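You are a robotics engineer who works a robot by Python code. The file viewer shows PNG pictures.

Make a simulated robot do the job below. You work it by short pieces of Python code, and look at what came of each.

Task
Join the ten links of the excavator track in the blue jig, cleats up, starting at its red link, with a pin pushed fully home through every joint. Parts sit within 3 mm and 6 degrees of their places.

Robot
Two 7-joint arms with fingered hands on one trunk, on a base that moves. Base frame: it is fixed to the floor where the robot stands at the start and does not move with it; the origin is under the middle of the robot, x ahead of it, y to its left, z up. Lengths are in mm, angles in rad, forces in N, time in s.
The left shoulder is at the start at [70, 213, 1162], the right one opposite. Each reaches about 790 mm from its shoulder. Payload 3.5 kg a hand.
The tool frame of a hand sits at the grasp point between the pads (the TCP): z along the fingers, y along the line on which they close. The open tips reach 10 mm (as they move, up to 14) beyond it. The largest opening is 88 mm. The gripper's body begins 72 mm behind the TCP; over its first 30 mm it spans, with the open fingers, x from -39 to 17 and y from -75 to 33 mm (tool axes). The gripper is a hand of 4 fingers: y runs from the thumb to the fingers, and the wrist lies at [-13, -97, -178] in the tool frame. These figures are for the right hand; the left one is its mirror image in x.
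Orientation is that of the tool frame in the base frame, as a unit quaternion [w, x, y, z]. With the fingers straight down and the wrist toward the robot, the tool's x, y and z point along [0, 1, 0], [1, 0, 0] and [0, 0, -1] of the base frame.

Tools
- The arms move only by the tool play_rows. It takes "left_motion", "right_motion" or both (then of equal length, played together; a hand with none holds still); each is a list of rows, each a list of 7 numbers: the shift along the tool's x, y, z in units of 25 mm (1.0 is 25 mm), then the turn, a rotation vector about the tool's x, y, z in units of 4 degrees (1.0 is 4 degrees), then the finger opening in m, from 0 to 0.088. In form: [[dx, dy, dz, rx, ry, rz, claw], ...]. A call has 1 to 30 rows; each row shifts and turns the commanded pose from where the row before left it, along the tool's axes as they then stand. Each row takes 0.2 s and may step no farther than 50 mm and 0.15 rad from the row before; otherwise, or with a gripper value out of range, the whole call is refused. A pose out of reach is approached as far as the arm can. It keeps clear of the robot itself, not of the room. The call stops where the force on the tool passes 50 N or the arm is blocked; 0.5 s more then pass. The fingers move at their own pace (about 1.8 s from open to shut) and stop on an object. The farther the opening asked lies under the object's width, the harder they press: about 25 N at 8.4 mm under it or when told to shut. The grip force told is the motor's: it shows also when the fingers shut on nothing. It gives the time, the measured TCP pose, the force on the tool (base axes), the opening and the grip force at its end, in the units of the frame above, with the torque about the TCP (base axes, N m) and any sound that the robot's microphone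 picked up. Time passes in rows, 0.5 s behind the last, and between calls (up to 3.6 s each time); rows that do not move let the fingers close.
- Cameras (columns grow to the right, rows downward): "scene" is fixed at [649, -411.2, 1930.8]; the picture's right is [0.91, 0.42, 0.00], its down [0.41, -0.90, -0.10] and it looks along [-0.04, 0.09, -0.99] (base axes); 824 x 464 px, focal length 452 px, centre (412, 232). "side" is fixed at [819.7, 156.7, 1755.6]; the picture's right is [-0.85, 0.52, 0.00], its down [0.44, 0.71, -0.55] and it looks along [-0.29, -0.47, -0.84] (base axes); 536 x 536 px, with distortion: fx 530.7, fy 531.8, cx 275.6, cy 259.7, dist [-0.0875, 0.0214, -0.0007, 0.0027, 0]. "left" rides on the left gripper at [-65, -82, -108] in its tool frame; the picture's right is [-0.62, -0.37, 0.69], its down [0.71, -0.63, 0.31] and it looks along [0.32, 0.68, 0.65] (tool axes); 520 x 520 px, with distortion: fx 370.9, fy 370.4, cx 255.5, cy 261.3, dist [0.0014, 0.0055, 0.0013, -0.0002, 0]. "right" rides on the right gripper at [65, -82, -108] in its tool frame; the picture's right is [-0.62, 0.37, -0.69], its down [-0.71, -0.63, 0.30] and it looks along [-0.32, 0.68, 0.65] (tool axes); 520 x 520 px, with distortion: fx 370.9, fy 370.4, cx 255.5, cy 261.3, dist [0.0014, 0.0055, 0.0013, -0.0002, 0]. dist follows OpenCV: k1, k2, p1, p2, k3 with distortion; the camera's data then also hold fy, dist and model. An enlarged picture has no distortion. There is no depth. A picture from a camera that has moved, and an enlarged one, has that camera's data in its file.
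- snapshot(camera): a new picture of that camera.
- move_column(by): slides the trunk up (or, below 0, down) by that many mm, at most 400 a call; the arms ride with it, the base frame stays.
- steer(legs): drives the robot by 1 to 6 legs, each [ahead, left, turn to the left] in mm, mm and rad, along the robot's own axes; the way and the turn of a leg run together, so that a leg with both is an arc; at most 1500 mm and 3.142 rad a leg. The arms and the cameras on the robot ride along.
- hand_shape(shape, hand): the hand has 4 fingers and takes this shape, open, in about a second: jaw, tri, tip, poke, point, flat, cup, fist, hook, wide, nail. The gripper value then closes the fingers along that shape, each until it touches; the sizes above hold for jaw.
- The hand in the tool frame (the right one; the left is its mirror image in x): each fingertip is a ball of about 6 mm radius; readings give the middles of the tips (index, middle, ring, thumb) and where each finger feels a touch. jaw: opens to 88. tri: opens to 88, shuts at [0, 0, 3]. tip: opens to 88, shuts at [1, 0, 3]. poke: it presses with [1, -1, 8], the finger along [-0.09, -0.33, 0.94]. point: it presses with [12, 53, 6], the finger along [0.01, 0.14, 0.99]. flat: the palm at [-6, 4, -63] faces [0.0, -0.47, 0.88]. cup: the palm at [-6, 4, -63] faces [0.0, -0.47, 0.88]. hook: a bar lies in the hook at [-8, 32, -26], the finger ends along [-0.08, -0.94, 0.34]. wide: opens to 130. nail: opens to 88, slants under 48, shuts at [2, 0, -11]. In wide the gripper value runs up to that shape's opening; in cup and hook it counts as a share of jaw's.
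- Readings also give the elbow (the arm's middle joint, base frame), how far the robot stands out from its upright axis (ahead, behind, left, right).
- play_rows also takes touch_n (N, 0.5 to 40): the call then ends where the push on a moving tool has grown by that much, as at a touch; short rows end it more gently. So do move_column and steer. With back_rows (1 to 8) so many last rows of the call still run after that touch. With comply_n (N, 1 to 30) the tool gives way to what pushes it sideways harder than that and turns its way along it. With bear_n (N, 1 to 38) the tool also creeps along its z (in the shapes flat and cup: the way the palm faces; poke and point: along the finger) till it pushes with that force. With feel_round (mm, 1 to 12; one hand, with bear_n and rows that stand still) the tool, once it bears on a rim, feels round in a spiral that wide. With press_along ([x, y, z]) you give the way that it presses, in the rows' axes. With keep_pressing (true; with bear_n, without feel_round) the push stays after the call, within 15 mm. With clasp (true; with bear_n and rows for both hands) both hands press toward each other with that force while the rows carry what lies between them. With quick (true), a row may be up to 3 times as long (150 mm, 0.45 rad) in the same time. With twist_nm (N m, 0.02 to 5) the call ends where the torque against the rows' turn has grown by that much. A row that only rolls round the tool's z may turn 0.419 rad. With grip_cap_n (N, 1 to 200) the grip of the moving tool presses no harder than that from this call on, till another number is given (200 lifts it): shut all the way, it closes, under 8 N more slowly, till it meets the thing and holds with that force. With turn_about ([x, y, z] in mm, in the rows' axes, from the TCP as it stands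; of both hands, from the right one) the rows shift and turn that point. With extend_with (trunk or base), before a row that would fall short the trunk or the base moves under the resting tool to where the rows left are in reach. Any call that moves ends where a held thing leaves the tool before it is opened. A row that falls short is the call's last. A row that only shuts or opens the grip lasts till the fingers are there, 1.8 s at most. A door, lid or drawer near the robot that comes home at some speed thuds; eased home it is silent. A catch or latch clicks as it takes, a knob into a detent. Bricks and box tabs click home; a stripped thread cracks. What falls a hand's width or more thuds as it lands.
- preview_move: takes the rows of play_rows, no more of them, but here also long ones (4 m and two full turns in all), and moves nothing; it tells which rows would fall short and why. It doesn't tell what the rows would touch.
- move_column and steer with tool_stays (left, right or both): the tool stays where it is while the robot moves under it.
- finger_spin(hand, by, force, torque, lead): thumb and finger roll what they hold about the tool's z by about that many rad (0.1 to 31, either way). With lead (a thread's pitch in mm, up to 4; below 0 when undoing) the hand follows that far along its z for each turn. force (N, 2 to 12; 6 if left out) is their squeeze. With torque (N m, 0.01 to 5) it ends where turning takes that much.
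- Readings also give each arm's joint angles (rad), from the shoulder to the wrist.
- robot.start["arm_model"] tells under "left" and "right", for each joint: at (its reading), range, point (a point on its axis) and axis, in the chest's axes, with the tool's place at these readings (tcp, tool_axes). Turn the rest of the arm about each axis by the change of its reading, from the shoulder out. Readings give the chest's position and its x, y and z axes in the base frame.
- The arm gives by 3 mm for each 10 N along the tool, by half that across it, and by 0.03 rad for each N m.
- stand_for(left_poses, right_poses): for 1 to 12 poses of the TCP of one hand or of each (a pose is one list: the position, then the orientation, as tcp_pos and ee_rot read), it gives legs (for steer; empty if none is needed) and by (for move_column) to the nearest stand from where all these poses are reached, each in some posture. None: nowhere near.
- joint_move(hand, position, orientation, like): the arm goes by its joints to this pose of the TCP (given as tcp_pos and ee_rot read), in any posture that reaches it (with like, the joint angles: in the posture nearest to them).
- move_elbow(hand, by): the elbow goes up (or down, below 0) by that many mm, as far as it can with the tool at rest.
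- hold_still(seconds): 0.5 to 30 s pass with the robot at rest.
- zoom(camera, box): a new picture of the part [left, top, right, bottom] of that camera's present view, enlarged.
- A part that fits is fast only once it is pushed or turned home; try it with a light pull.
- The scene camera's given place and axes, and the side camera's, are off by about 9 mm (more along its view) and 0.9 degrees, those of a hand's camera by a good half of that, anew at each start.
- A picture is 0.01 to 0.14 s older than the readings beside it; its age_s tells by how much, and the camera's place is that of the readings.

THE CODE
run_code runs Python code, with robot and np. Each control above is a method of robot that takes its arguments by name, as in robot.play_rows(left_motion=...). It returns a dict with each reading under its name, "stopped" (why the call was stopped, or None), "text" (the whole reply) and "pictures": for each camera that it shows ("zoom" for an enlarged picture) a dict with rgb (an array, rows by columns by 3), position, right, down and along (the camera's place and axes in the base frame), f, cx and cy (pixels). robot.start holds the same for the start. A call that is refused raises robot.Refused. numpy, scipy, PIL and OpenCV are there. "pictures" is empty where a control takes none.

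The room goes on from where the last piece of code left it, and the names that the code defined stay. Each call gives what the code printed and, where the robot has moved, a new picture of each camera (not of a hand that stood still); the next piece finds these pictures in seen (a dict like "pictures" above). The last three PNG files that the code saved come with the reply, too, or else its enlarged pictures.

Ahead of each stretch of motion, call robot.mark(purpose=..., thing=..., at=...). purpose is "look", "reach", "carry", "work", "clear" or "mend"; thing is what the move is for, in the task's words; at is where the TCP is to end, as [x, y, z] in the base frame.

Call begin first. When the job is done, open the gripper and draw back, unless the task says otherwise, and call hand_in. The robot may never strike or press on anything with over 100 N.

Request:
begin()

```text
The code runs in /workdir/runs/start0.
time_s: 0.0
left_tcp_pos: [526.4, -67.2, 1125.7]
left_ee_rot: [-0.001, 0.707, 0.707, -0.001]
left_ft_force: [-0.2, 0.4, 0.5]
left_wrist_torque: [0.01, -0.01, 0.02]
left_gripper_width: 87.6
left_finger_force: 0.0
left_shape: jaw
left_fingertips: [[-5.0, 49.2, 1.7], [8.5, 49.1, 2.5], [22.5, 49.5, -0.1], [-0.5, -50.4, 0.5]]
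left_joint angles: [2.442, -0.15, 1.101, 1.367, 1.117, -0.316, -0.035]
left_elbow: [269.2, 141.6, 1376.8]
right_tcp_pos: [310.9, -402.4, 1196.7]
right_ee_rot: [0.0, 0.707, 0.707, 0.0]
right_ft_force: [0.2, -0.6, -0.7]
right_wrist_torque: [-0.01, 0.02, 0.0]
right_gripper_width: 87.3
right_finger_force: 0.0
right_shape: jaw
right_fingertips: [[5.1, 49.4, 1.7], [-9.2, 49.8, 3.0], [-23.4, 50.0, -0.8], [-0.1, -49.6, 0.5]]
right_joint angles: [2.964, -0.215, -1.435, 2.128, -1.173, -0.625, -0.422]
right_elbow: [126.7, -179.2, 1451.2]
trunk travel left (down, up): [-725.0, 115.0]
robot x, y, heading: [1.6, -4.7, 0.005]
stands out: [590.0, 265.0, 272.0, 461.0]
chest position: [4.3, -3.7, 1162.5]
chest axes: [[1.0, 0.0, -0.0023], [0.0, 1.0, 0.0012], [0.0023, -0.0012, 1.0]]
at 0 s; pictures: scene, right, left, side
```

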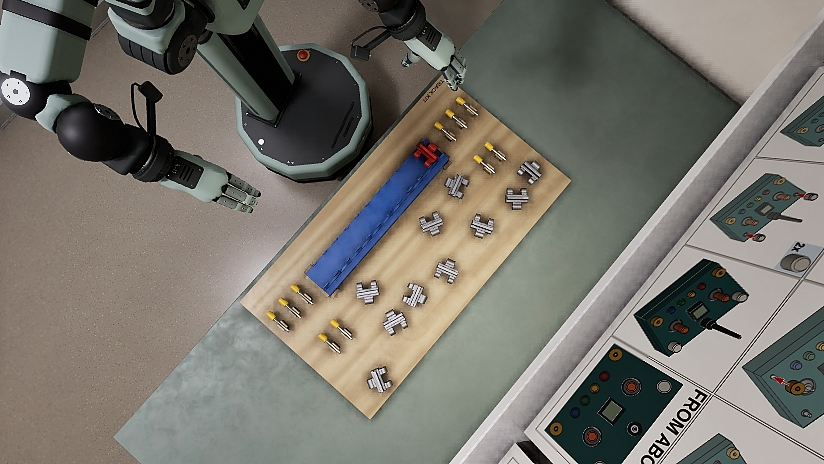

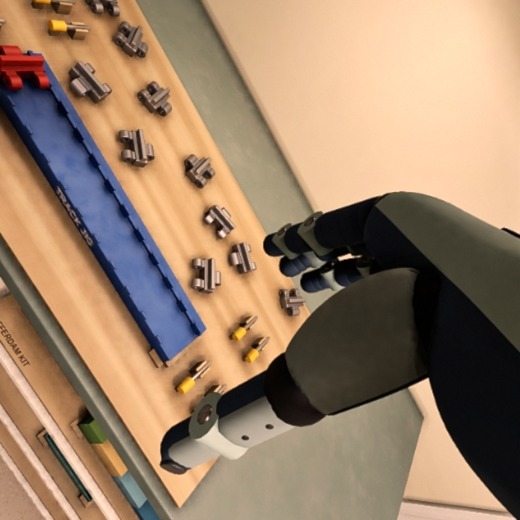

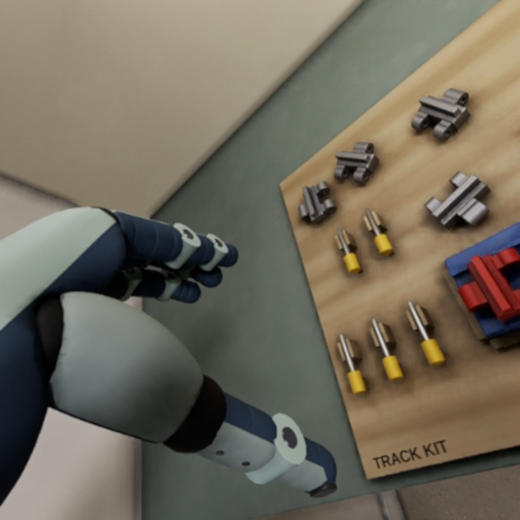

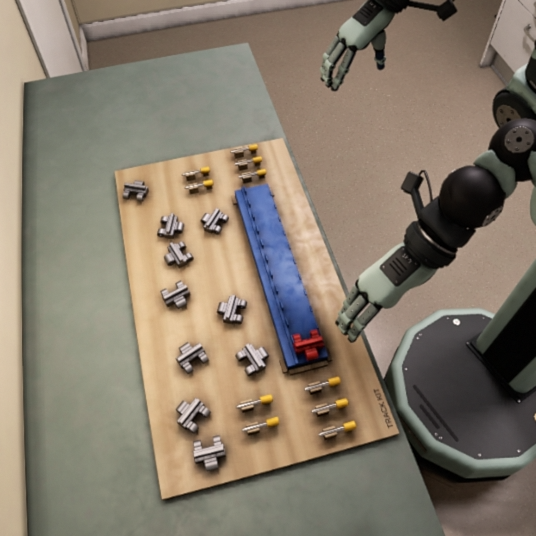

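```python
import numpy as np, cv2
from PIL import Image
print(robot.start.keys())
for k,p in robot.start['pictures'].items():
    print(k,{a:(b if a!='rgb' else b.shape) for a,b in p.items()})
print(robot.start['arm_model'])
def sv(r,name):
    p=r['pictures']['zoom'] if 'pictures' in r else r
    Image.fromarray(p['rgb']).save(name); return p
z1=sv(robot.zoom(camera='side',box=[260,310,360,410]),'a.png')
z2=sv(robot.zoom(camera='left',box=[400,200,520,360]),'b.png')
z3=sv(robot.zoom(camera='scene',box=[390,110,500,220]),'c.png')
print({a:(b if a!='rgb' else b.shape) for a,b in z1.items()})
```

```text
dict_keys(['stopped', 'text', 'time_s', 'left_tcp_pos', 'left_ee_rot', 'left_ft_force', 'left_wrist_torque', 'left_gripper_width', 'left_finger_force', 'left_shape', 'left_fingertips', 'left_joint angles', 'left_elbow', 'right_tcp_pos', 'right_ee_rot', 'right_ft_force', 'right_wrist_torque', 'right_gripper_width', 'right_finger_force', 'right_shape', 'right_fingertips', 'right_joint angles', 'right_elbow', 'trunk travel left (down, up)', 'robot x, y, heading', 'stands out', 'chest position', 'chest axes', 'pictures', 'arm_model'])
scene {'position': array([ 649. , -411.2, 1930.8]), 'right': array([0.9096, 0.4155, 0.    ]), 'down': array([ 0.4133, -0.9049, -0.1019]), 'along': array([-0.0423,  0.0927, -0.9948]), 'f': 451.7, 'cx': 412.0, 'cy': 232.0, 'age_s': 0.053, 'rgb': (464, 824, 3)}
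right {'position': array([ 229.9, -334.8, 1305.5]), 'right': array([ 0.3682, -0.6191,  0.6936]), 'down': array([-0.6303, -0.7147, -0.3033]), 'along': array([ 0.6835, -0.3256, -0.6533]), 'f': 370.9, 'cx': 255.5, 'cy': 261.3, 'fy': 370.4, 'dist': array([ 0.0014,  0.0055,  0.0013, -0.0002,  0.    ]), 'model': 'radial', 'age_s': 0.03, 'rgb': (520, 520, 3)}
left {'position': array([ 444.7, -132.7, 1233.6]), 'right': array([-0.3699, -0.6183, -0.6933]), 'down': array([-0.6304,  0.7154, -0.3016]), 'along': array([ 0.6825,  0.3255, -0.6544]), 'f': 370.9, 'cx': 255.5, 'cy': 261.3, 'fy': 370.4, 'dist': array([ 0.0014,  0.0055,  0.0013, -0.0002,  0.    ]), 'model': 'radial', 'age_s': 0.042, 'rgb': (520, 520, 3)}
side {'position': array([ 819.7,  156.7, 1755.6]), 'right': array([-0.8514,  0.5245,  0.    ]), 'down': array([ 0.4392,  0.7129, -0.5467]), 'along': array([-0.2867, -0.4655, -0.8373]), 'f': 530.7, 'cx': 275.6, 'cy': 259.7, 'fy': 531.8, 'dist': array([-0.0875,  0.0214, -0.0007,  0.0027,  0.    ]), 'model': 'radial', 'age_s': 0.052, 'rgb': (536, 536, 3)}
{'left': {'at': [2.44189, -0.14923, 1.10148, 1.36607, 1.11771, -0.31608, -0.03526], 'range': [[-1.15192, 2.96706], [-0.40143, 2.56563], [-2.56563, 2.56563], [0.03491, 2.51327], [-1.46608, 1.46608], [-2.00713, 2.00713], [-3.00197, 3.00197]], 'point': [[67.4, 146.8, 0.1], [67.4, 214.3, 0.0], [123.6, 201.2, 67.2], [262.3, 145.2, 212.5], [364.1, -51.9, 185.6], [423.6, -51.2, 144.4], [456.8, -51.3, 100.6]], 'axis': [[0.0, -1.0, 0.0012], [-0.7665, 0.0008, 0.6422], [-0.6351, 0.1478, -0.7582], [0.7269, 0.4465, -0.5218], [0.5687, 0.0347, 0.8218], [0.0281, -0.9993, 0.0228], [-0.6046, 0.0011, 0.7966]], 'slides': [False, False, False, False, False, False, False], 'tcp': [521.0, -64.1, -33.1], 'tool_axes': [[0.0, 1.0, -0.0014], [1.0, 0.0,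 0.0035], [0.0035, -0.0014, -1.0]]}, 'right': {'at': [2.96322, -0.2145, -1.43449, 2.12825, -1.17286, -0.62465, -0.42167], 'range': [[-1.15192, 2.96706], [-0.40143, 2.56563], [-2.56563, 2.56563], [0.03491, 2.51327], [-1.46608, 1.46608], [-2.00713, 2.00713], [-3.00197, 3.00197]], 'point': [[67.4, -144.0, 0.5], [67.4, -211.5, 0.6], [82.5, -192.5, 85.7], [122.8, -176.3, 289.7], [141.6, -392.9, 238.2], [207.8, -410.3, 214.9], [241.1, -410.3, 171.1]], 'axis': [[0.0, -1.0, 0.0012], [0.9845, -0.0002, -0.1751], [0.1711, 0.2141, 0.9617], [0.9704, 0.1325, -0.2021], [-0.2355, 0.3304, -0.914], [-0.326, -0.9128, -0.246], [0.605, -0.0014, -0.7962]], 'slides': [False, False, False, False, False, False, False], 'tcp': [305.4, -398.0, 37.4], 'tool_axes': [[0.0001, 1.0, -0.0018], [1.0, -0.0001, 0.004], [0.004, -0.0018, -1.0]]}}
{'position': array([ 819.7,  156.7, 1755.6]), 'right': array([-0.8514,  0.5245,  0.    ]), 'down': array([ 0.4392,  0.7129, -0.5467]), 'along': array([-0.2867, -0.4655, -0.8373]), 'f': 2815.5, 'cx': 84.6, 'cy': -266.7, 'age_s': 0.052, 'rgb': (536, 536, 3)}
at 0 s; pictures: a.png, b.png, c.png
```

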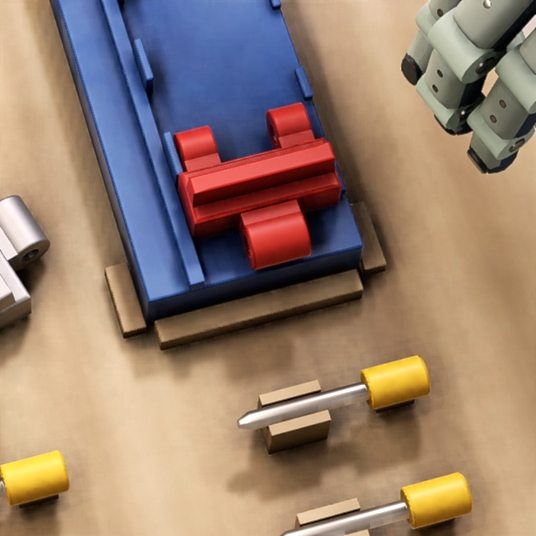

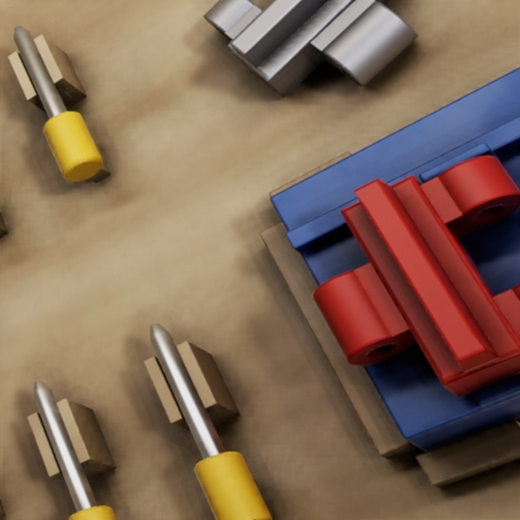

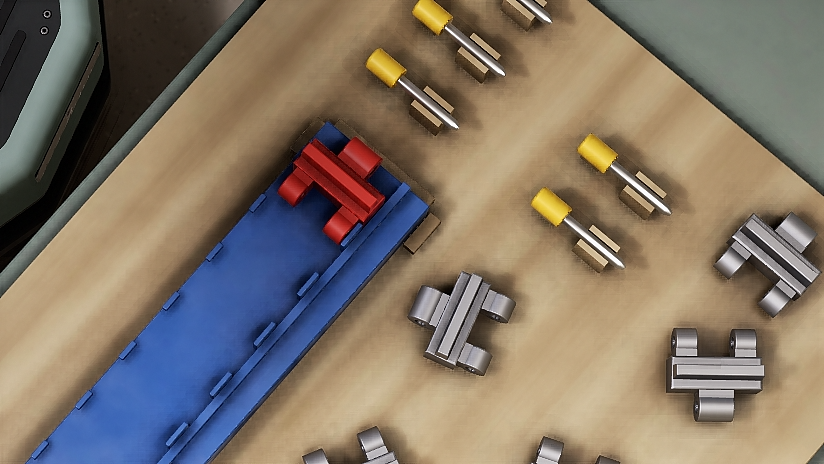

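```python
z1=sv(robot.zoom(camera='scene',box=[290,130,470,310]),'a.png')
z2=sv(robot.zoom(camera='side',box=[185,175,385,375]),'b.png')
z3=sv(robot.zoom(camera='right',box=[0,40,330,370]),'c.png')
```

```text
at 0 s; pictures: a.png, b.png, c.png
```

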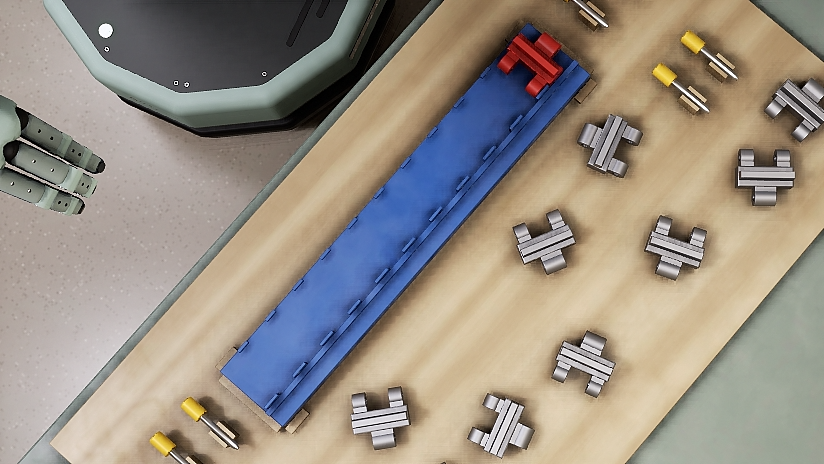

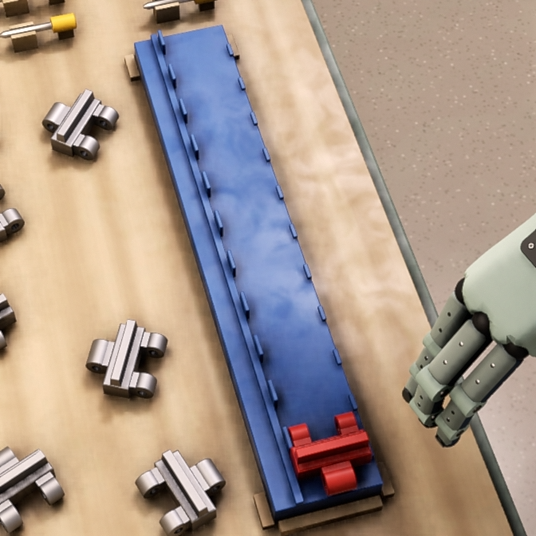

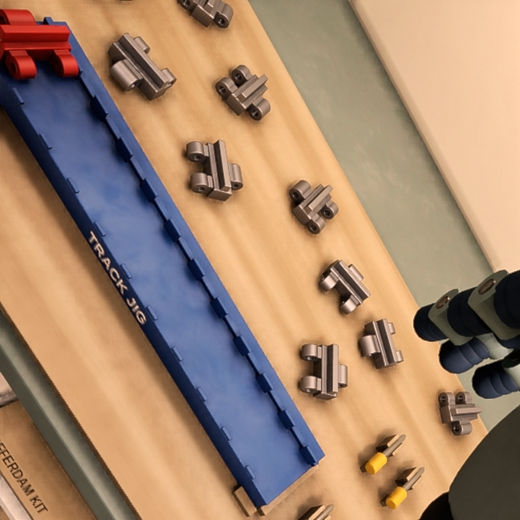

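```python
import pickle
def zoomc(cam,u,v,h):
    return robot.zoom(camera=cam,box=[u-h,v-h,u+h,v+h])['pictures']['zoom']
linkpx=[(529,171),(517,198),(456,186),(431,223),(482,226),(447,270),(414,294),(367,292),(395,321),(379,379),(428,153)]
ZS=[]
for u,v in linkpx:
    ZS.append(robot.zoom(camera='scene',box=[u-36,v-20,u+36,v+20])['pictures']['zoom'])
print([z['f'] for z in ZS], ZS[0]['rgb'].shape)
def tile(ims,n):
    h,w=ims[0].shape[:2]
    while len(ims)%n: ims=ims+[np.zeros_like(ims[0])]
    return np.vstack([np.hstack(ims[i:i+n]) for i in range(0,len(ims),n)])
Image.fromarray(tile([z['rgb'][32:432,212:612] for z in ZS],4)).save('a.png')
lpx2=[(210,453),(193,414),(252,359),(232,309),(192,357),(176,295),(178,254),(215,221),(170,225),(135,190),(308,346)]
ZD=[zoomc('side',u,v,30) for u,v in lpx2]
Image.fromarray(tile([cv2.resize(z['rgb'],(400,400),interpolation=cv2.INTER_AREA) for z in ZD],4)).save('b.png')
```

```text
[5169.5, 5169.5, 5169.5, 5169.5, 5169.5, 5169.5, 5169.5, 5169.5, 5169.5, 5169.5, 5169.5] (464, 824, 3)
at 0 s; pictures: a.png, b.png
```

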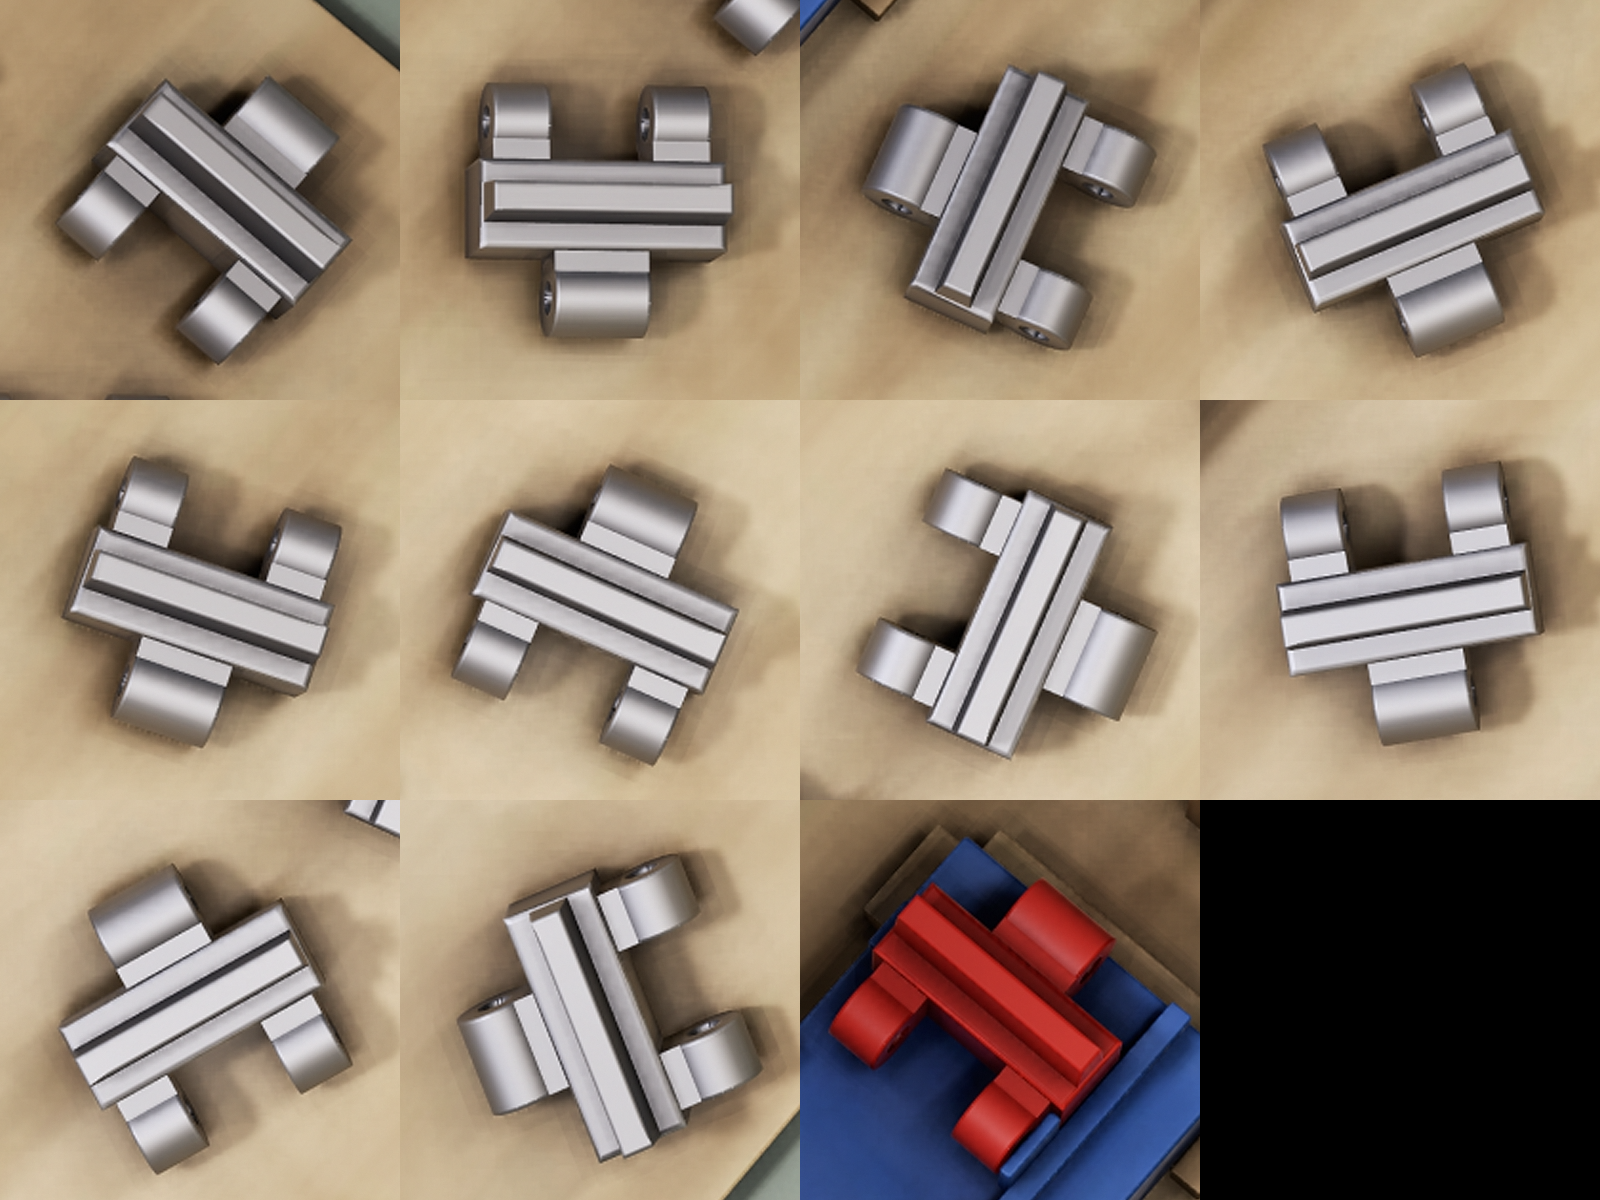

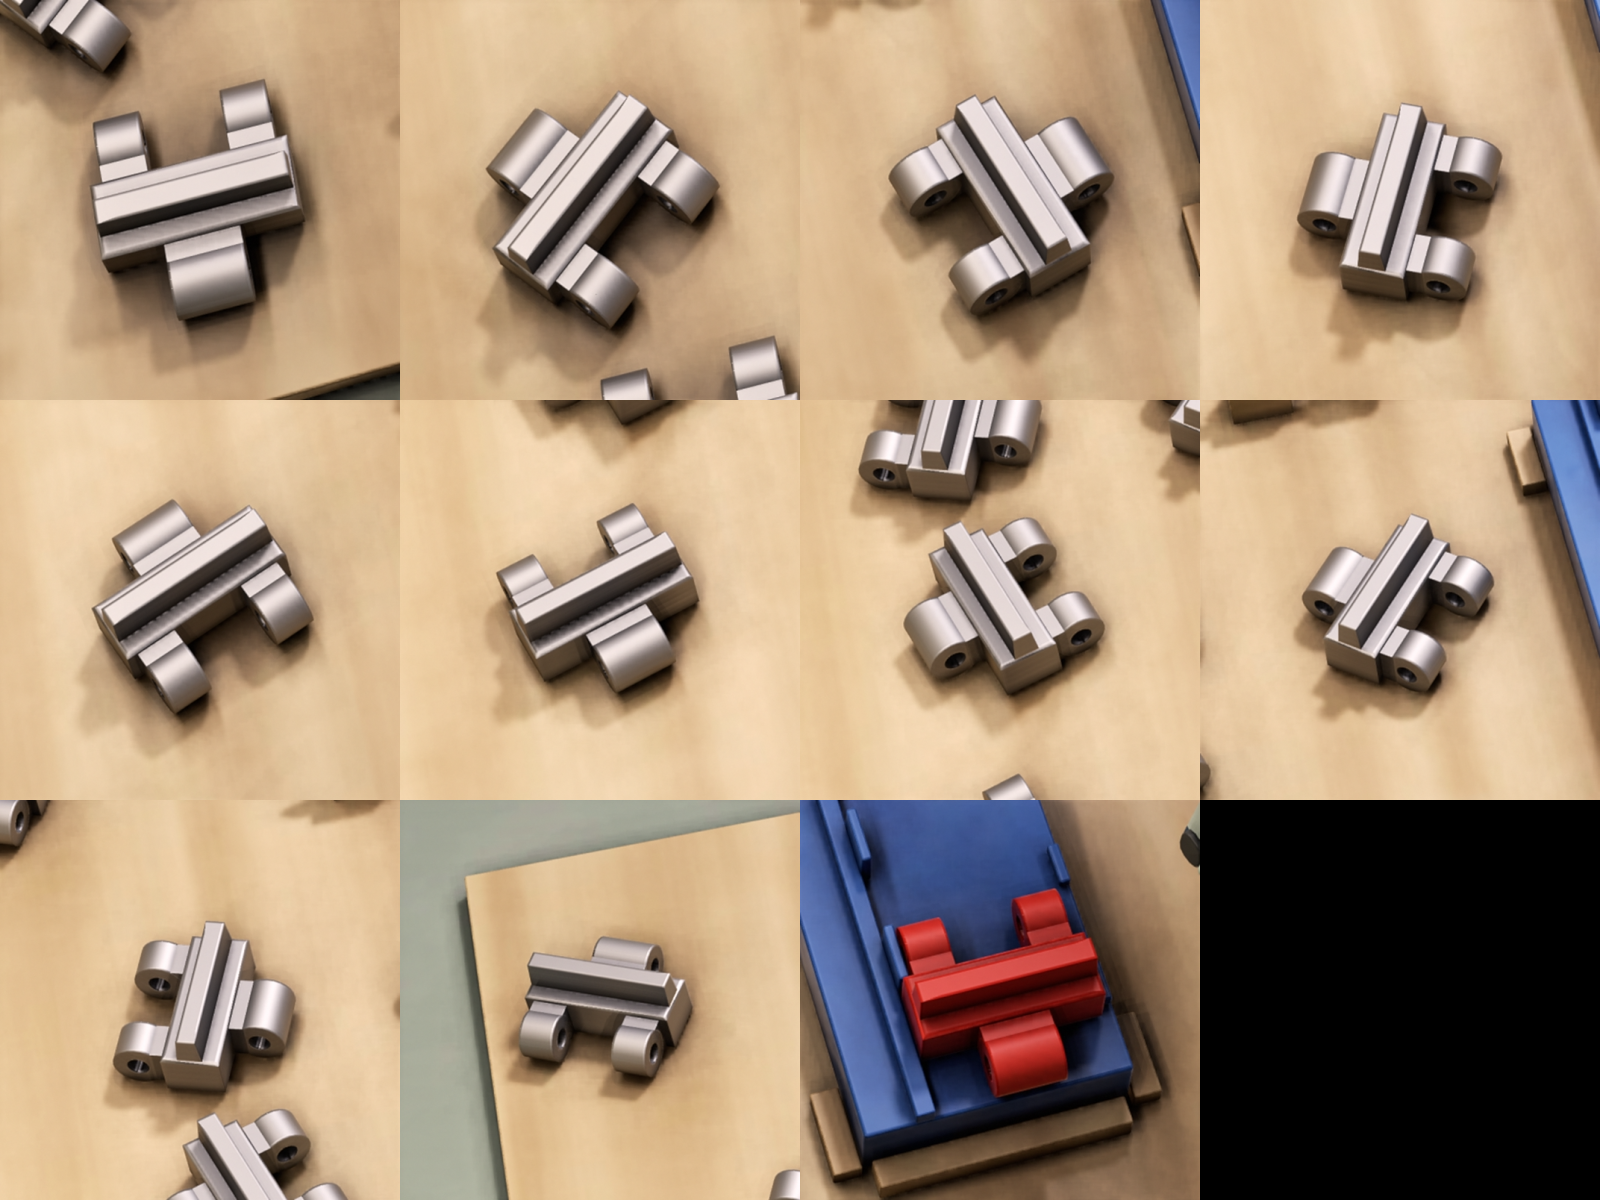

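```python
ims=[]
for cam,u,v,h in [('side',252,198,22),('side',270,262,22),('side',290,352,26),('side',322,350,26),('side',322,386,24),('side',245,163,24)]:
    ims.append(zoomc(cam,u,v,h)['rgb'])
Image.fromarray(tile(ims,3)).save('a.png')
ims=[]
for cam,u,v,h in [('left',480,290,40),('left',480,330,40),('left',425,333,40),('right',40,75,40),('right',178,335,40),('right',195,378,30)]:
    ims.append(zoomc(cam,u,v,h)['rgb'])
Image.fromarray(tile(ims,3)).save('b.png')
ims=[]
for u,v in [(324,280),(428,160),(450,128),(298,298)]:
    ims.append(robot.zoom(camera='scene',box=[u-36,v-20,u+36,v+20])['pictures']['zoom']['rgb'])
Image.fromarray(tile(ims,2)).save('c.png')
```

```text
at 0 s; pictures: a.png, b.png, c.png
```

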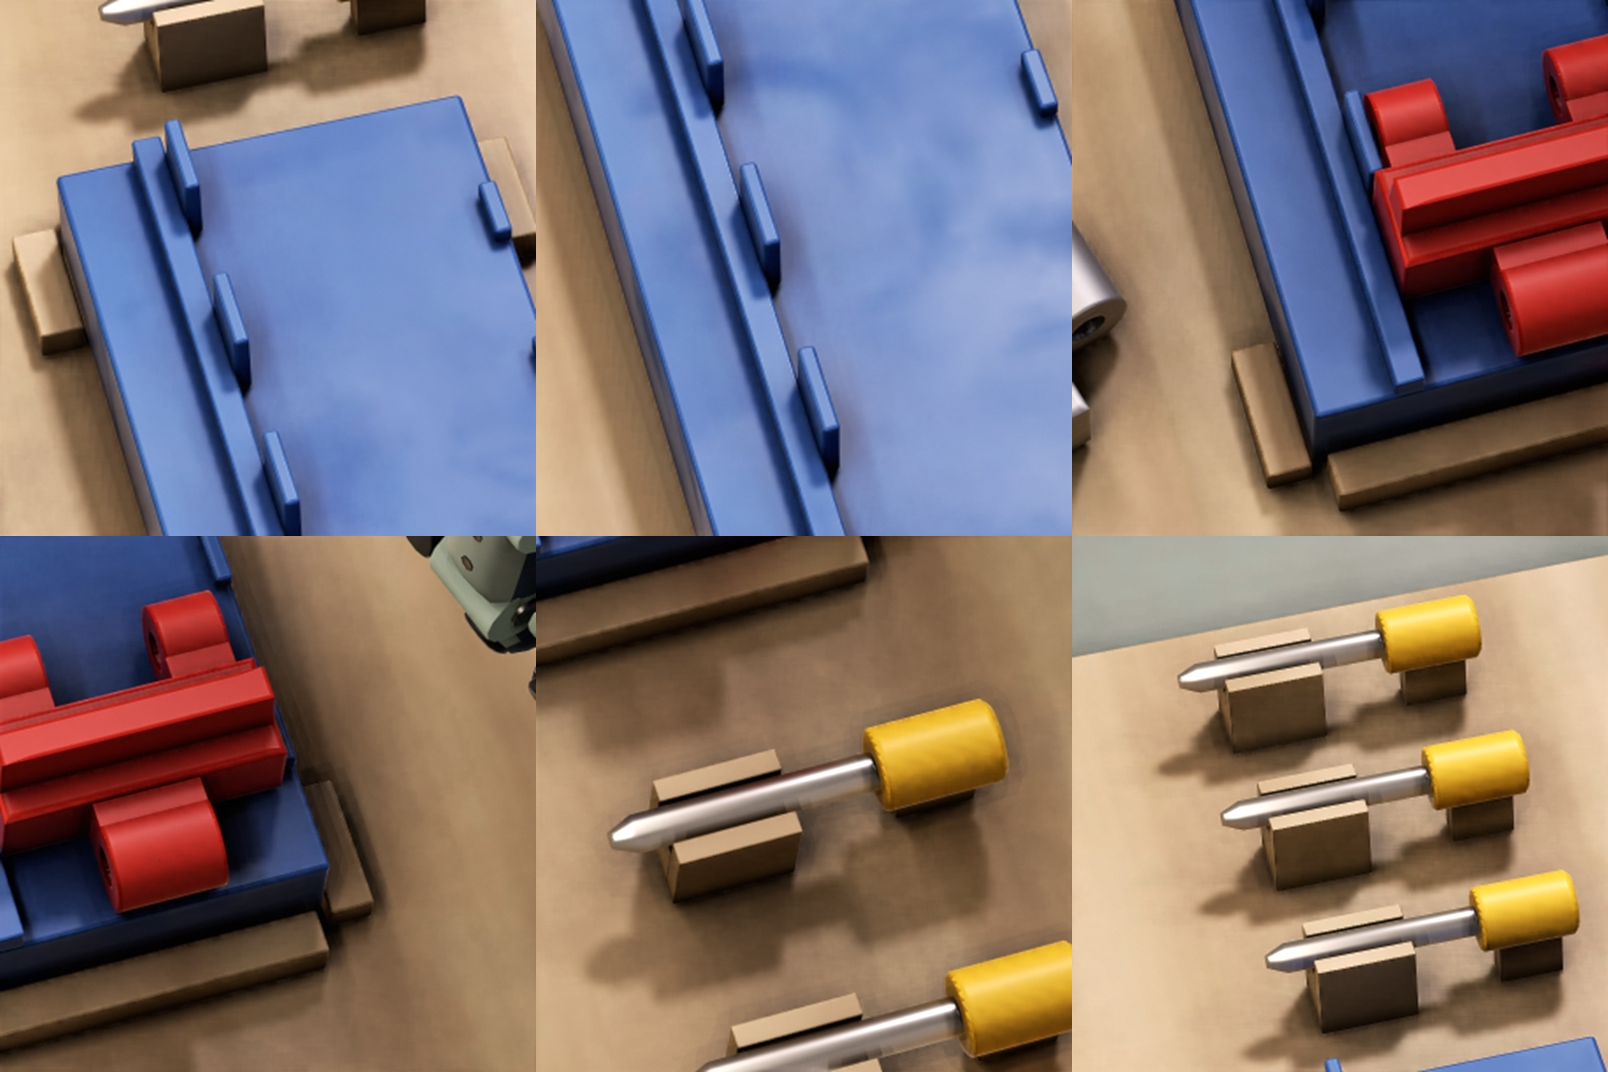

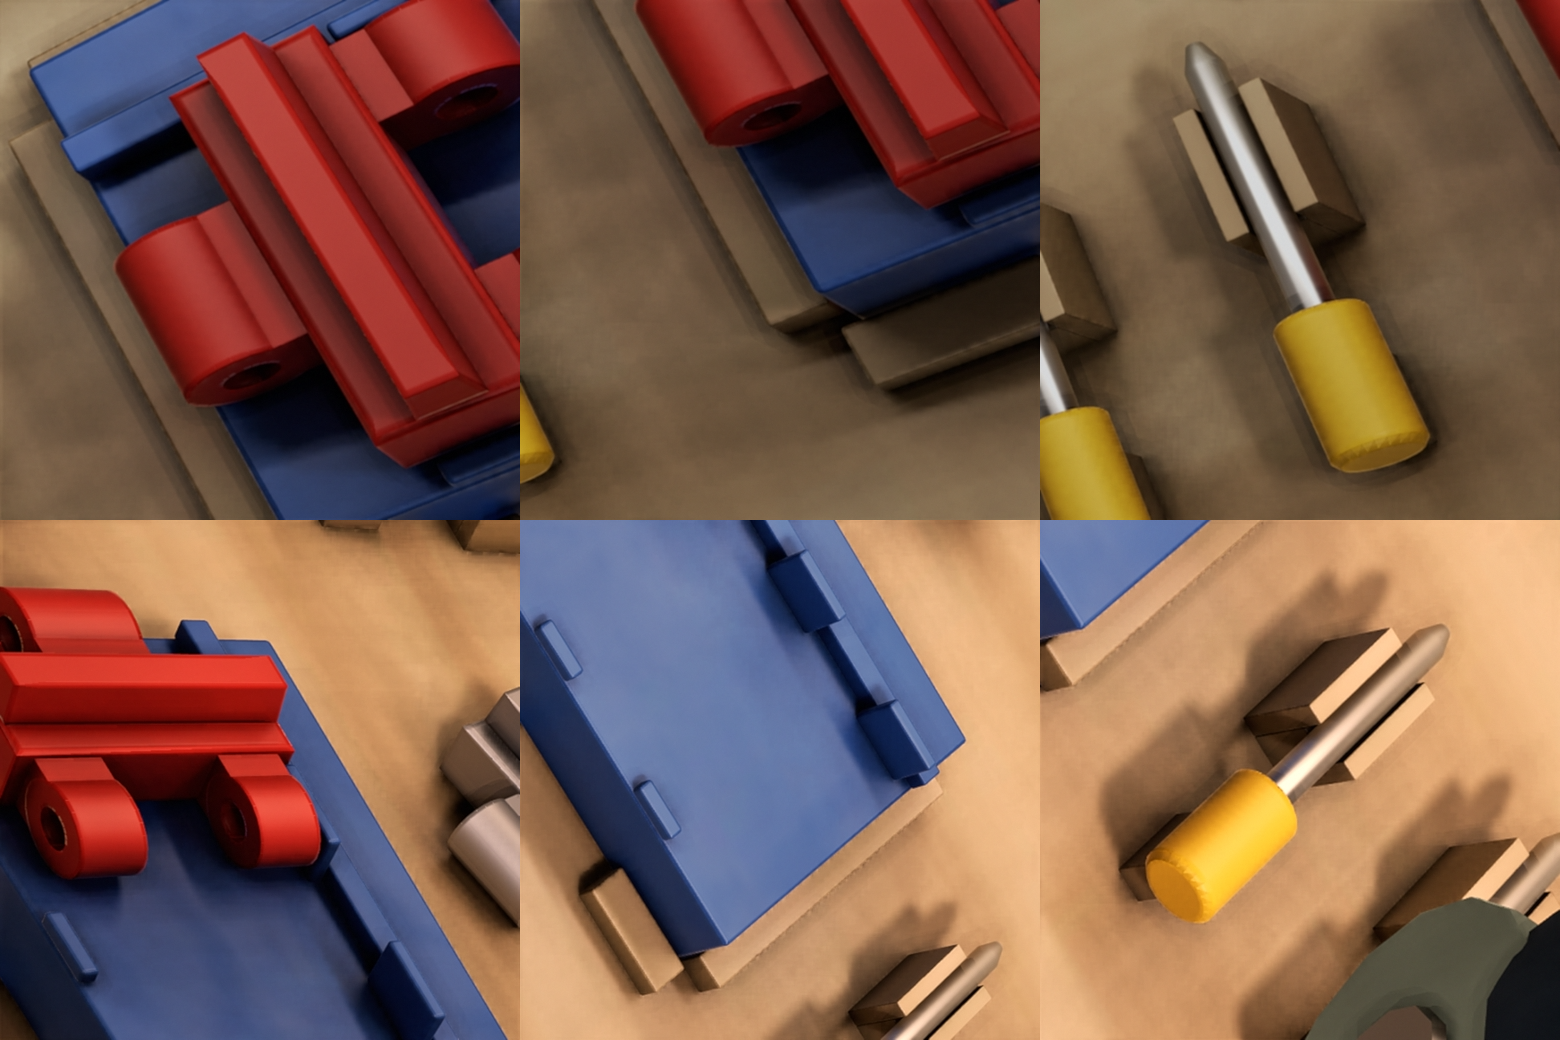

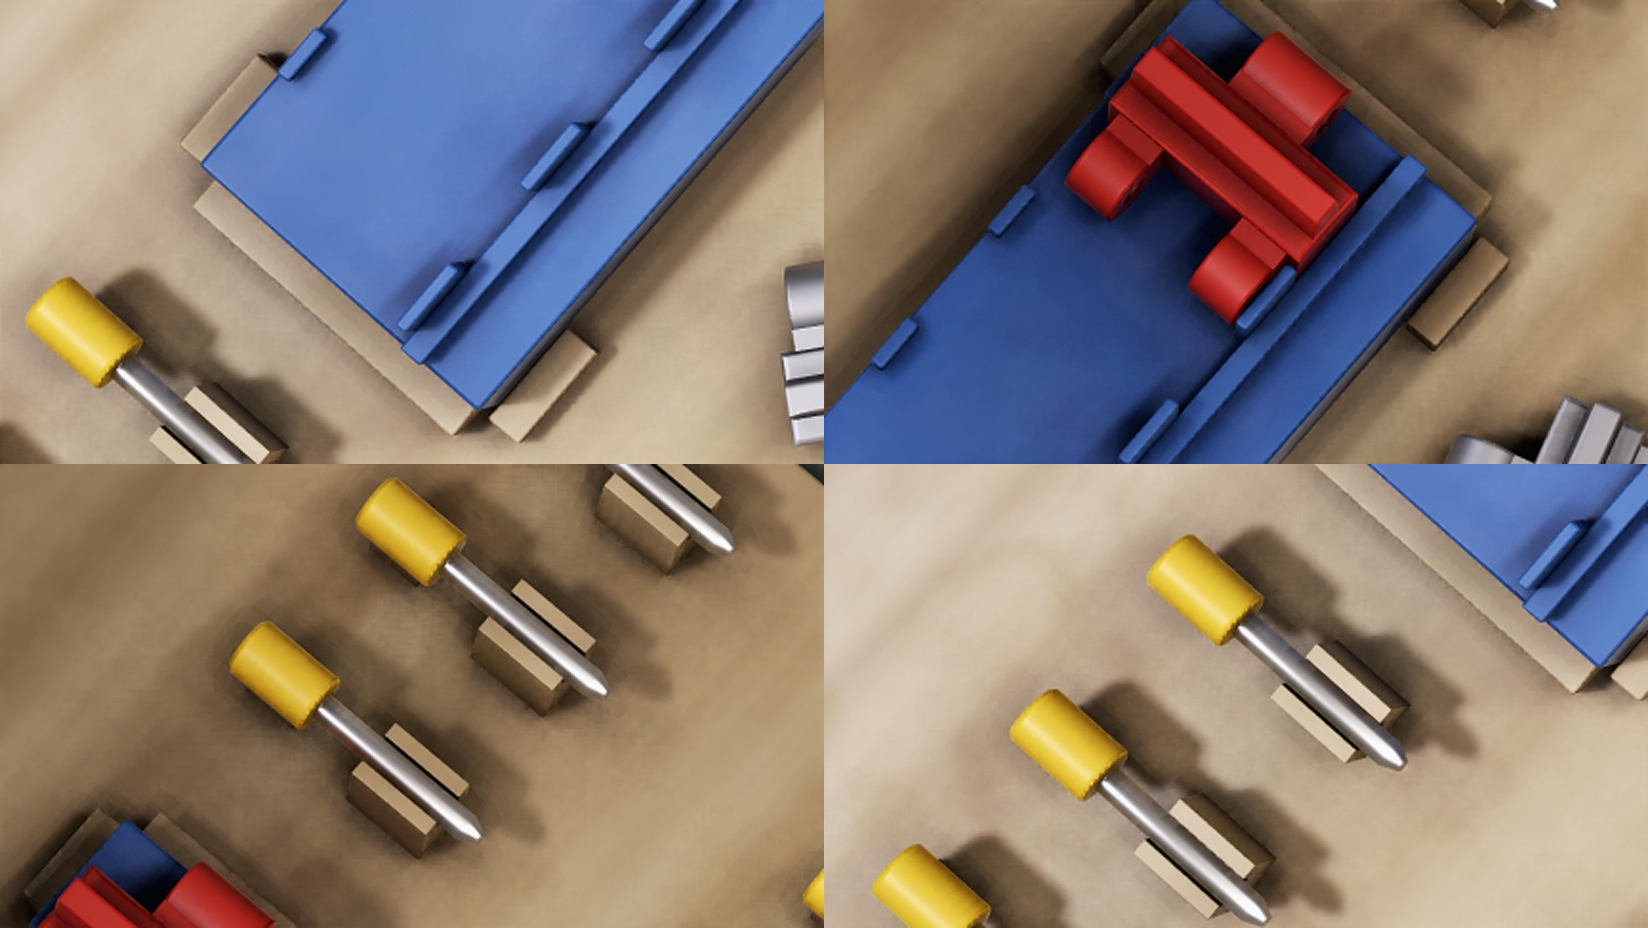

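```python
PICS={}
def Z(name,cam,u,v,h,w=None):
    if w is None: w=h if cam!='scene' else h*824/464
    p=robot.zoom(camera=cam,box=[u-w,v-h,u+w,v+h])['pictures']['zoom']
    p=dict(p); p['cam']=cam; PICS[name]=p; return p
def ray(p,u,v):
    x=(u-p['cx'])/p['f']; y=(v-p['cy'])/p.get('fy',p['f'])
    if 'dist' in p:
        q=cv2.undistortPoints(np.array([[[u,v]]],float),np.array([[p['f'],0,p['cx']],[0,p['fy'],p['cy']],[0,0,1]]),np.array(p['dist']))[0,0]; x,y=q
    d=p['right']*x+p['down']*y+p['along']; return np.array(p['position'],float),d/np.linalg.norm(d)
def tri(rays):
    A=np.zeros((3,3));b=np.zeros(3)
    for o,d in rays:
        M=np.eye(3)-np.outer(d,d);A+=M;b+=M@o
    X=np.linalg.solve(A,b)
    return X,[round(float(np.linalg.norm(np.cross(X-o,d))),2) for o,d in rays]
np.set_printoptions(precision=2,suppress=True,linewidth=160)
Z('s0','scene',324,280,20,36);Z('s1','scene',428,160,20,36);Z('s2','scene',450,128,20,36);Z('s3','scene',298,298,20,36)
for i,(cam,u,v,h) in enumerate([('side',252,198,22),('side',270,262,22),('side',290,352,26),('side',322,350,26),('side',322,386,24),('side',245,163,24)]): Z('d%d'%i,cam,u,v,h)
for i,(cam,u,v,h) in enumerate([('left',480,290,40),('left',480,330,40),('left',425,333,40),('right',40,75,40),('right',178,335,40),('right',195,378,30)]): Z('h%d'%i,cam,u,v,h)
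OBS={'jNR':[('s0',202,163),('d0',460,97),('h4',726-520,946-520)],
'jFR':[('s0',480,408),('d0',58,179),('h4',965-520,740-520)],
'jFL':[('s1',653,222),('d2',243,416),('h0',30,69),('h3',268,641-520)],
'jNL':[('s2',127,358),('d3',328,330),('h1',820-520,292)],
'tipL0':[('s2',479,837-464),('d4',612-536,838-536),('h2',1196-1040,47)],
'tipR0':[('s3',1402-824,765-464),('d5',1269-1072,961-536),('h5',1440-1040,633-520)],
}
for k,o in OBS.items():
    print(k,tri([ray(PICS[n],u,v) for n,u,v in o]), tri([ray(PICS[n],u,v) for n,u,v in o[:2]]))
```

```text
jNR (array([ 428.49, -505.48,  886.77]), [6.26, 5.76, 4.24]) (array([ 425.7 , -506.18,  879.09]), [5.21, 5.21])
jFR (array([ 499.44, -526.15,  886.86]), [5.31, 5.21, 4.18]) (array([ 497.44, -526.8 ,  879.58]), [4.4, 4.4])
jFL (array([ 616.72, -127.28,  889.03]), [7.59, 4.12, 3.06, 4.35]) (array([ 617.31, -123.86,  894.23]), [4.96, 4.96])
jNL (array([ 545.  , -104.77,  888.93]), [6.14, 5.59, 3.18]) (array([ 546.59, -103.24,  893.46]), [5.47, 5.47])
tipL0 (array([612.25, -77.01, 885.35]), [6.63, 5.12, 4.01]) (array([613.58, -75.13, 891.42]), [5.26, 5.26])
tipR0 (array([ 471.08, -560.69,  881.48]), [5.56, 5.52, 4.05]) (array([ 468.47, -562.28,  872.83]), [4.58, 4.58])
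at 0 s; pictures: 059_zoom.png, 060_zoom.png, 061_zoom.png
```

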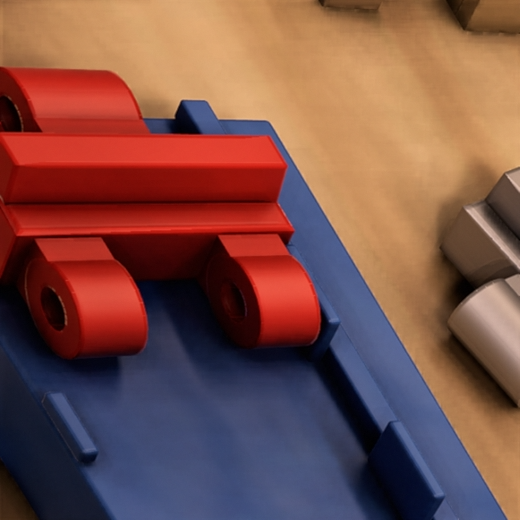

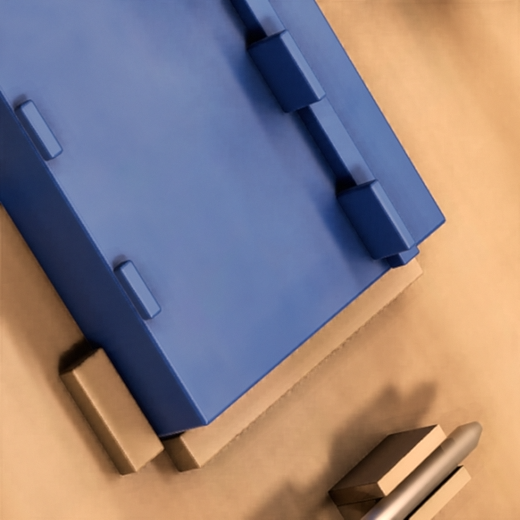

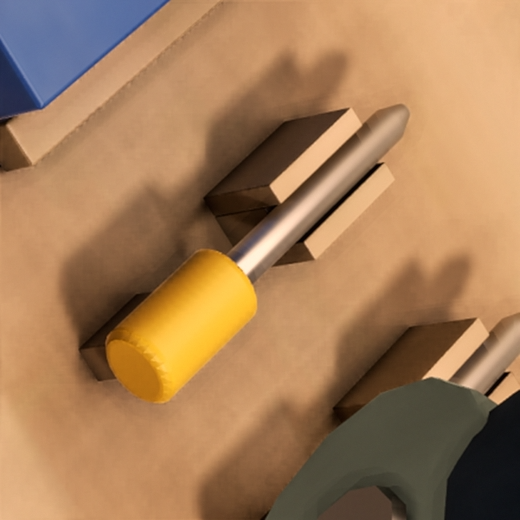

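```python
from PIL import ImageDraw
def show(names,fn,n=4,size=400,grid=True):
    ims=[]
    for nm in names:
        im=PICS[nm]['rgb']; h,w=im.shape[:2]
        x0=(w-size)//2; y0=(h-size)//2
        PICS[nm]['off']=(x0,y0)
        im=im[y0:y0+size,x0:x0+size].copy()
        cv2.putText(im,nm,(4,14),0,0.5,(255,0,255),1)
        ims.append(im)
    Image.fromarray(tile(ims,n)).save(fn)
L=[('scene',571,181),('scene',370,419),('scene',241,302),('scene',441,73),
('side',162,499),('side',115,170),('side',282,139),('side',398,433),
('left',280,184),('left',368,479),('right',178,507),('scene',114,437),
('side',248,43),('scene',304,55),('scene',261,142),('side',456,322)]
for i,(c,u,v) in enumerate(L): Z('b%d'%i,c,u,v,20 if c=='scene' else 26)
show(['b%d'%i for i in range(16)],'a.png')
```

```text
Traceback (most recent call last):
  File "code6", line 17, in <module>
    for i,(c,u,v) in enumerate(L): Z('b%d'%i,c,u,v,20 if c=='scene' else 26)
                                   ~^^^^^^^^^^^^^^^^^^^^^^^^^^^^^^^^^^^^^^^^
  File "code5", line 5, in Z
    p=robot.zoom(camera=cam,box=[u-w,v-h,u+w,v+h])['pictures']['zoom']
      ~~~~~~~~~~^^^^^^^^^^^^^^^^^^^^^^^^^^^^^^^^^^
Refused: 533 is not a number from 0 to 520
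at 0 s; pictures: 069_zoom.png, 070_zoom.png, 071_zoom.png
```

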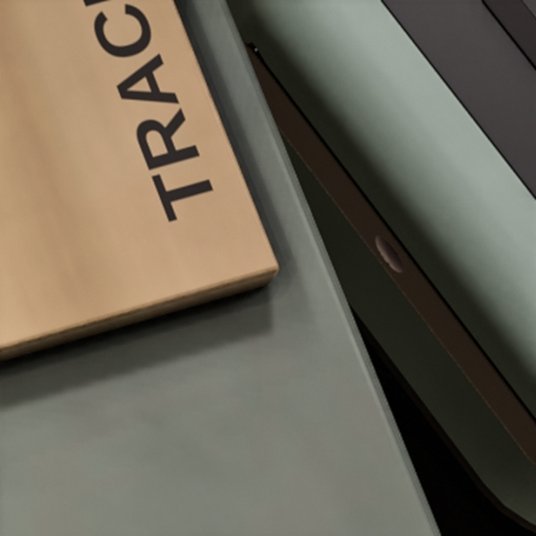

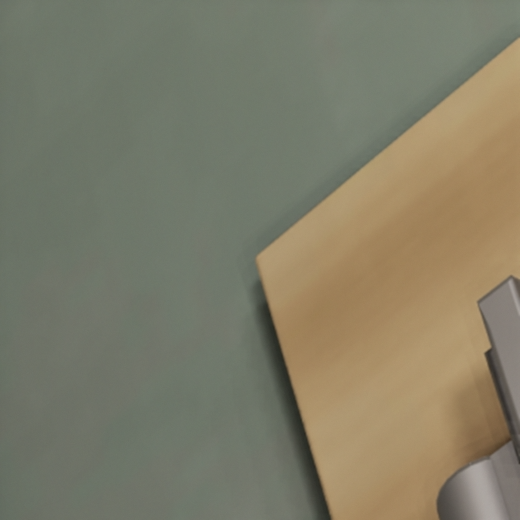

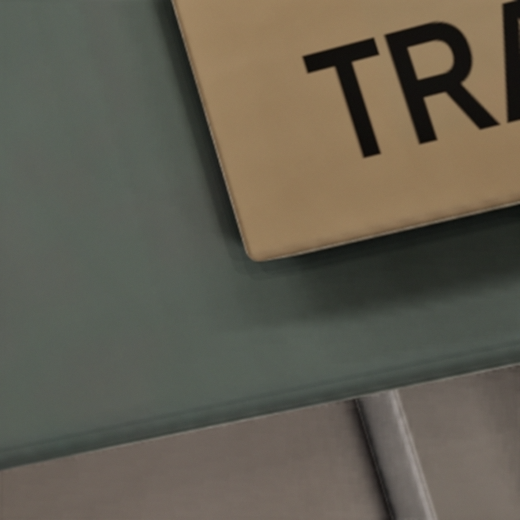

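```python
DIM={'scene':(824,464),'side':(536,536),'left':(520,520),'right':(520,520)}
def Z(name,cam,u,v,h,w=None):
    if w is None: w=h if cam!='scene' else h*824/464
    W,H=DIM[cam]
    u=min(max(u,w),W-w); v=min(max(v,h),H-h)
    p=robot.zoom(camera=cam,box=[float(u-w),float(v-h),float(u+w),float(v+h)])['pictures']['zoom']
    p=dict(p); p['cam']=cam; PICS[name]=p; return p
L[10]=('right',178,494)
for i,(c,u,v) in enumerate(L): Z('b%d'%i,c,u,v,20 if c=='scene' else 26)
show(['b%d'%i for i in range(16)],'a.png')
```

```text
at 0 s; pictures: a.png
```

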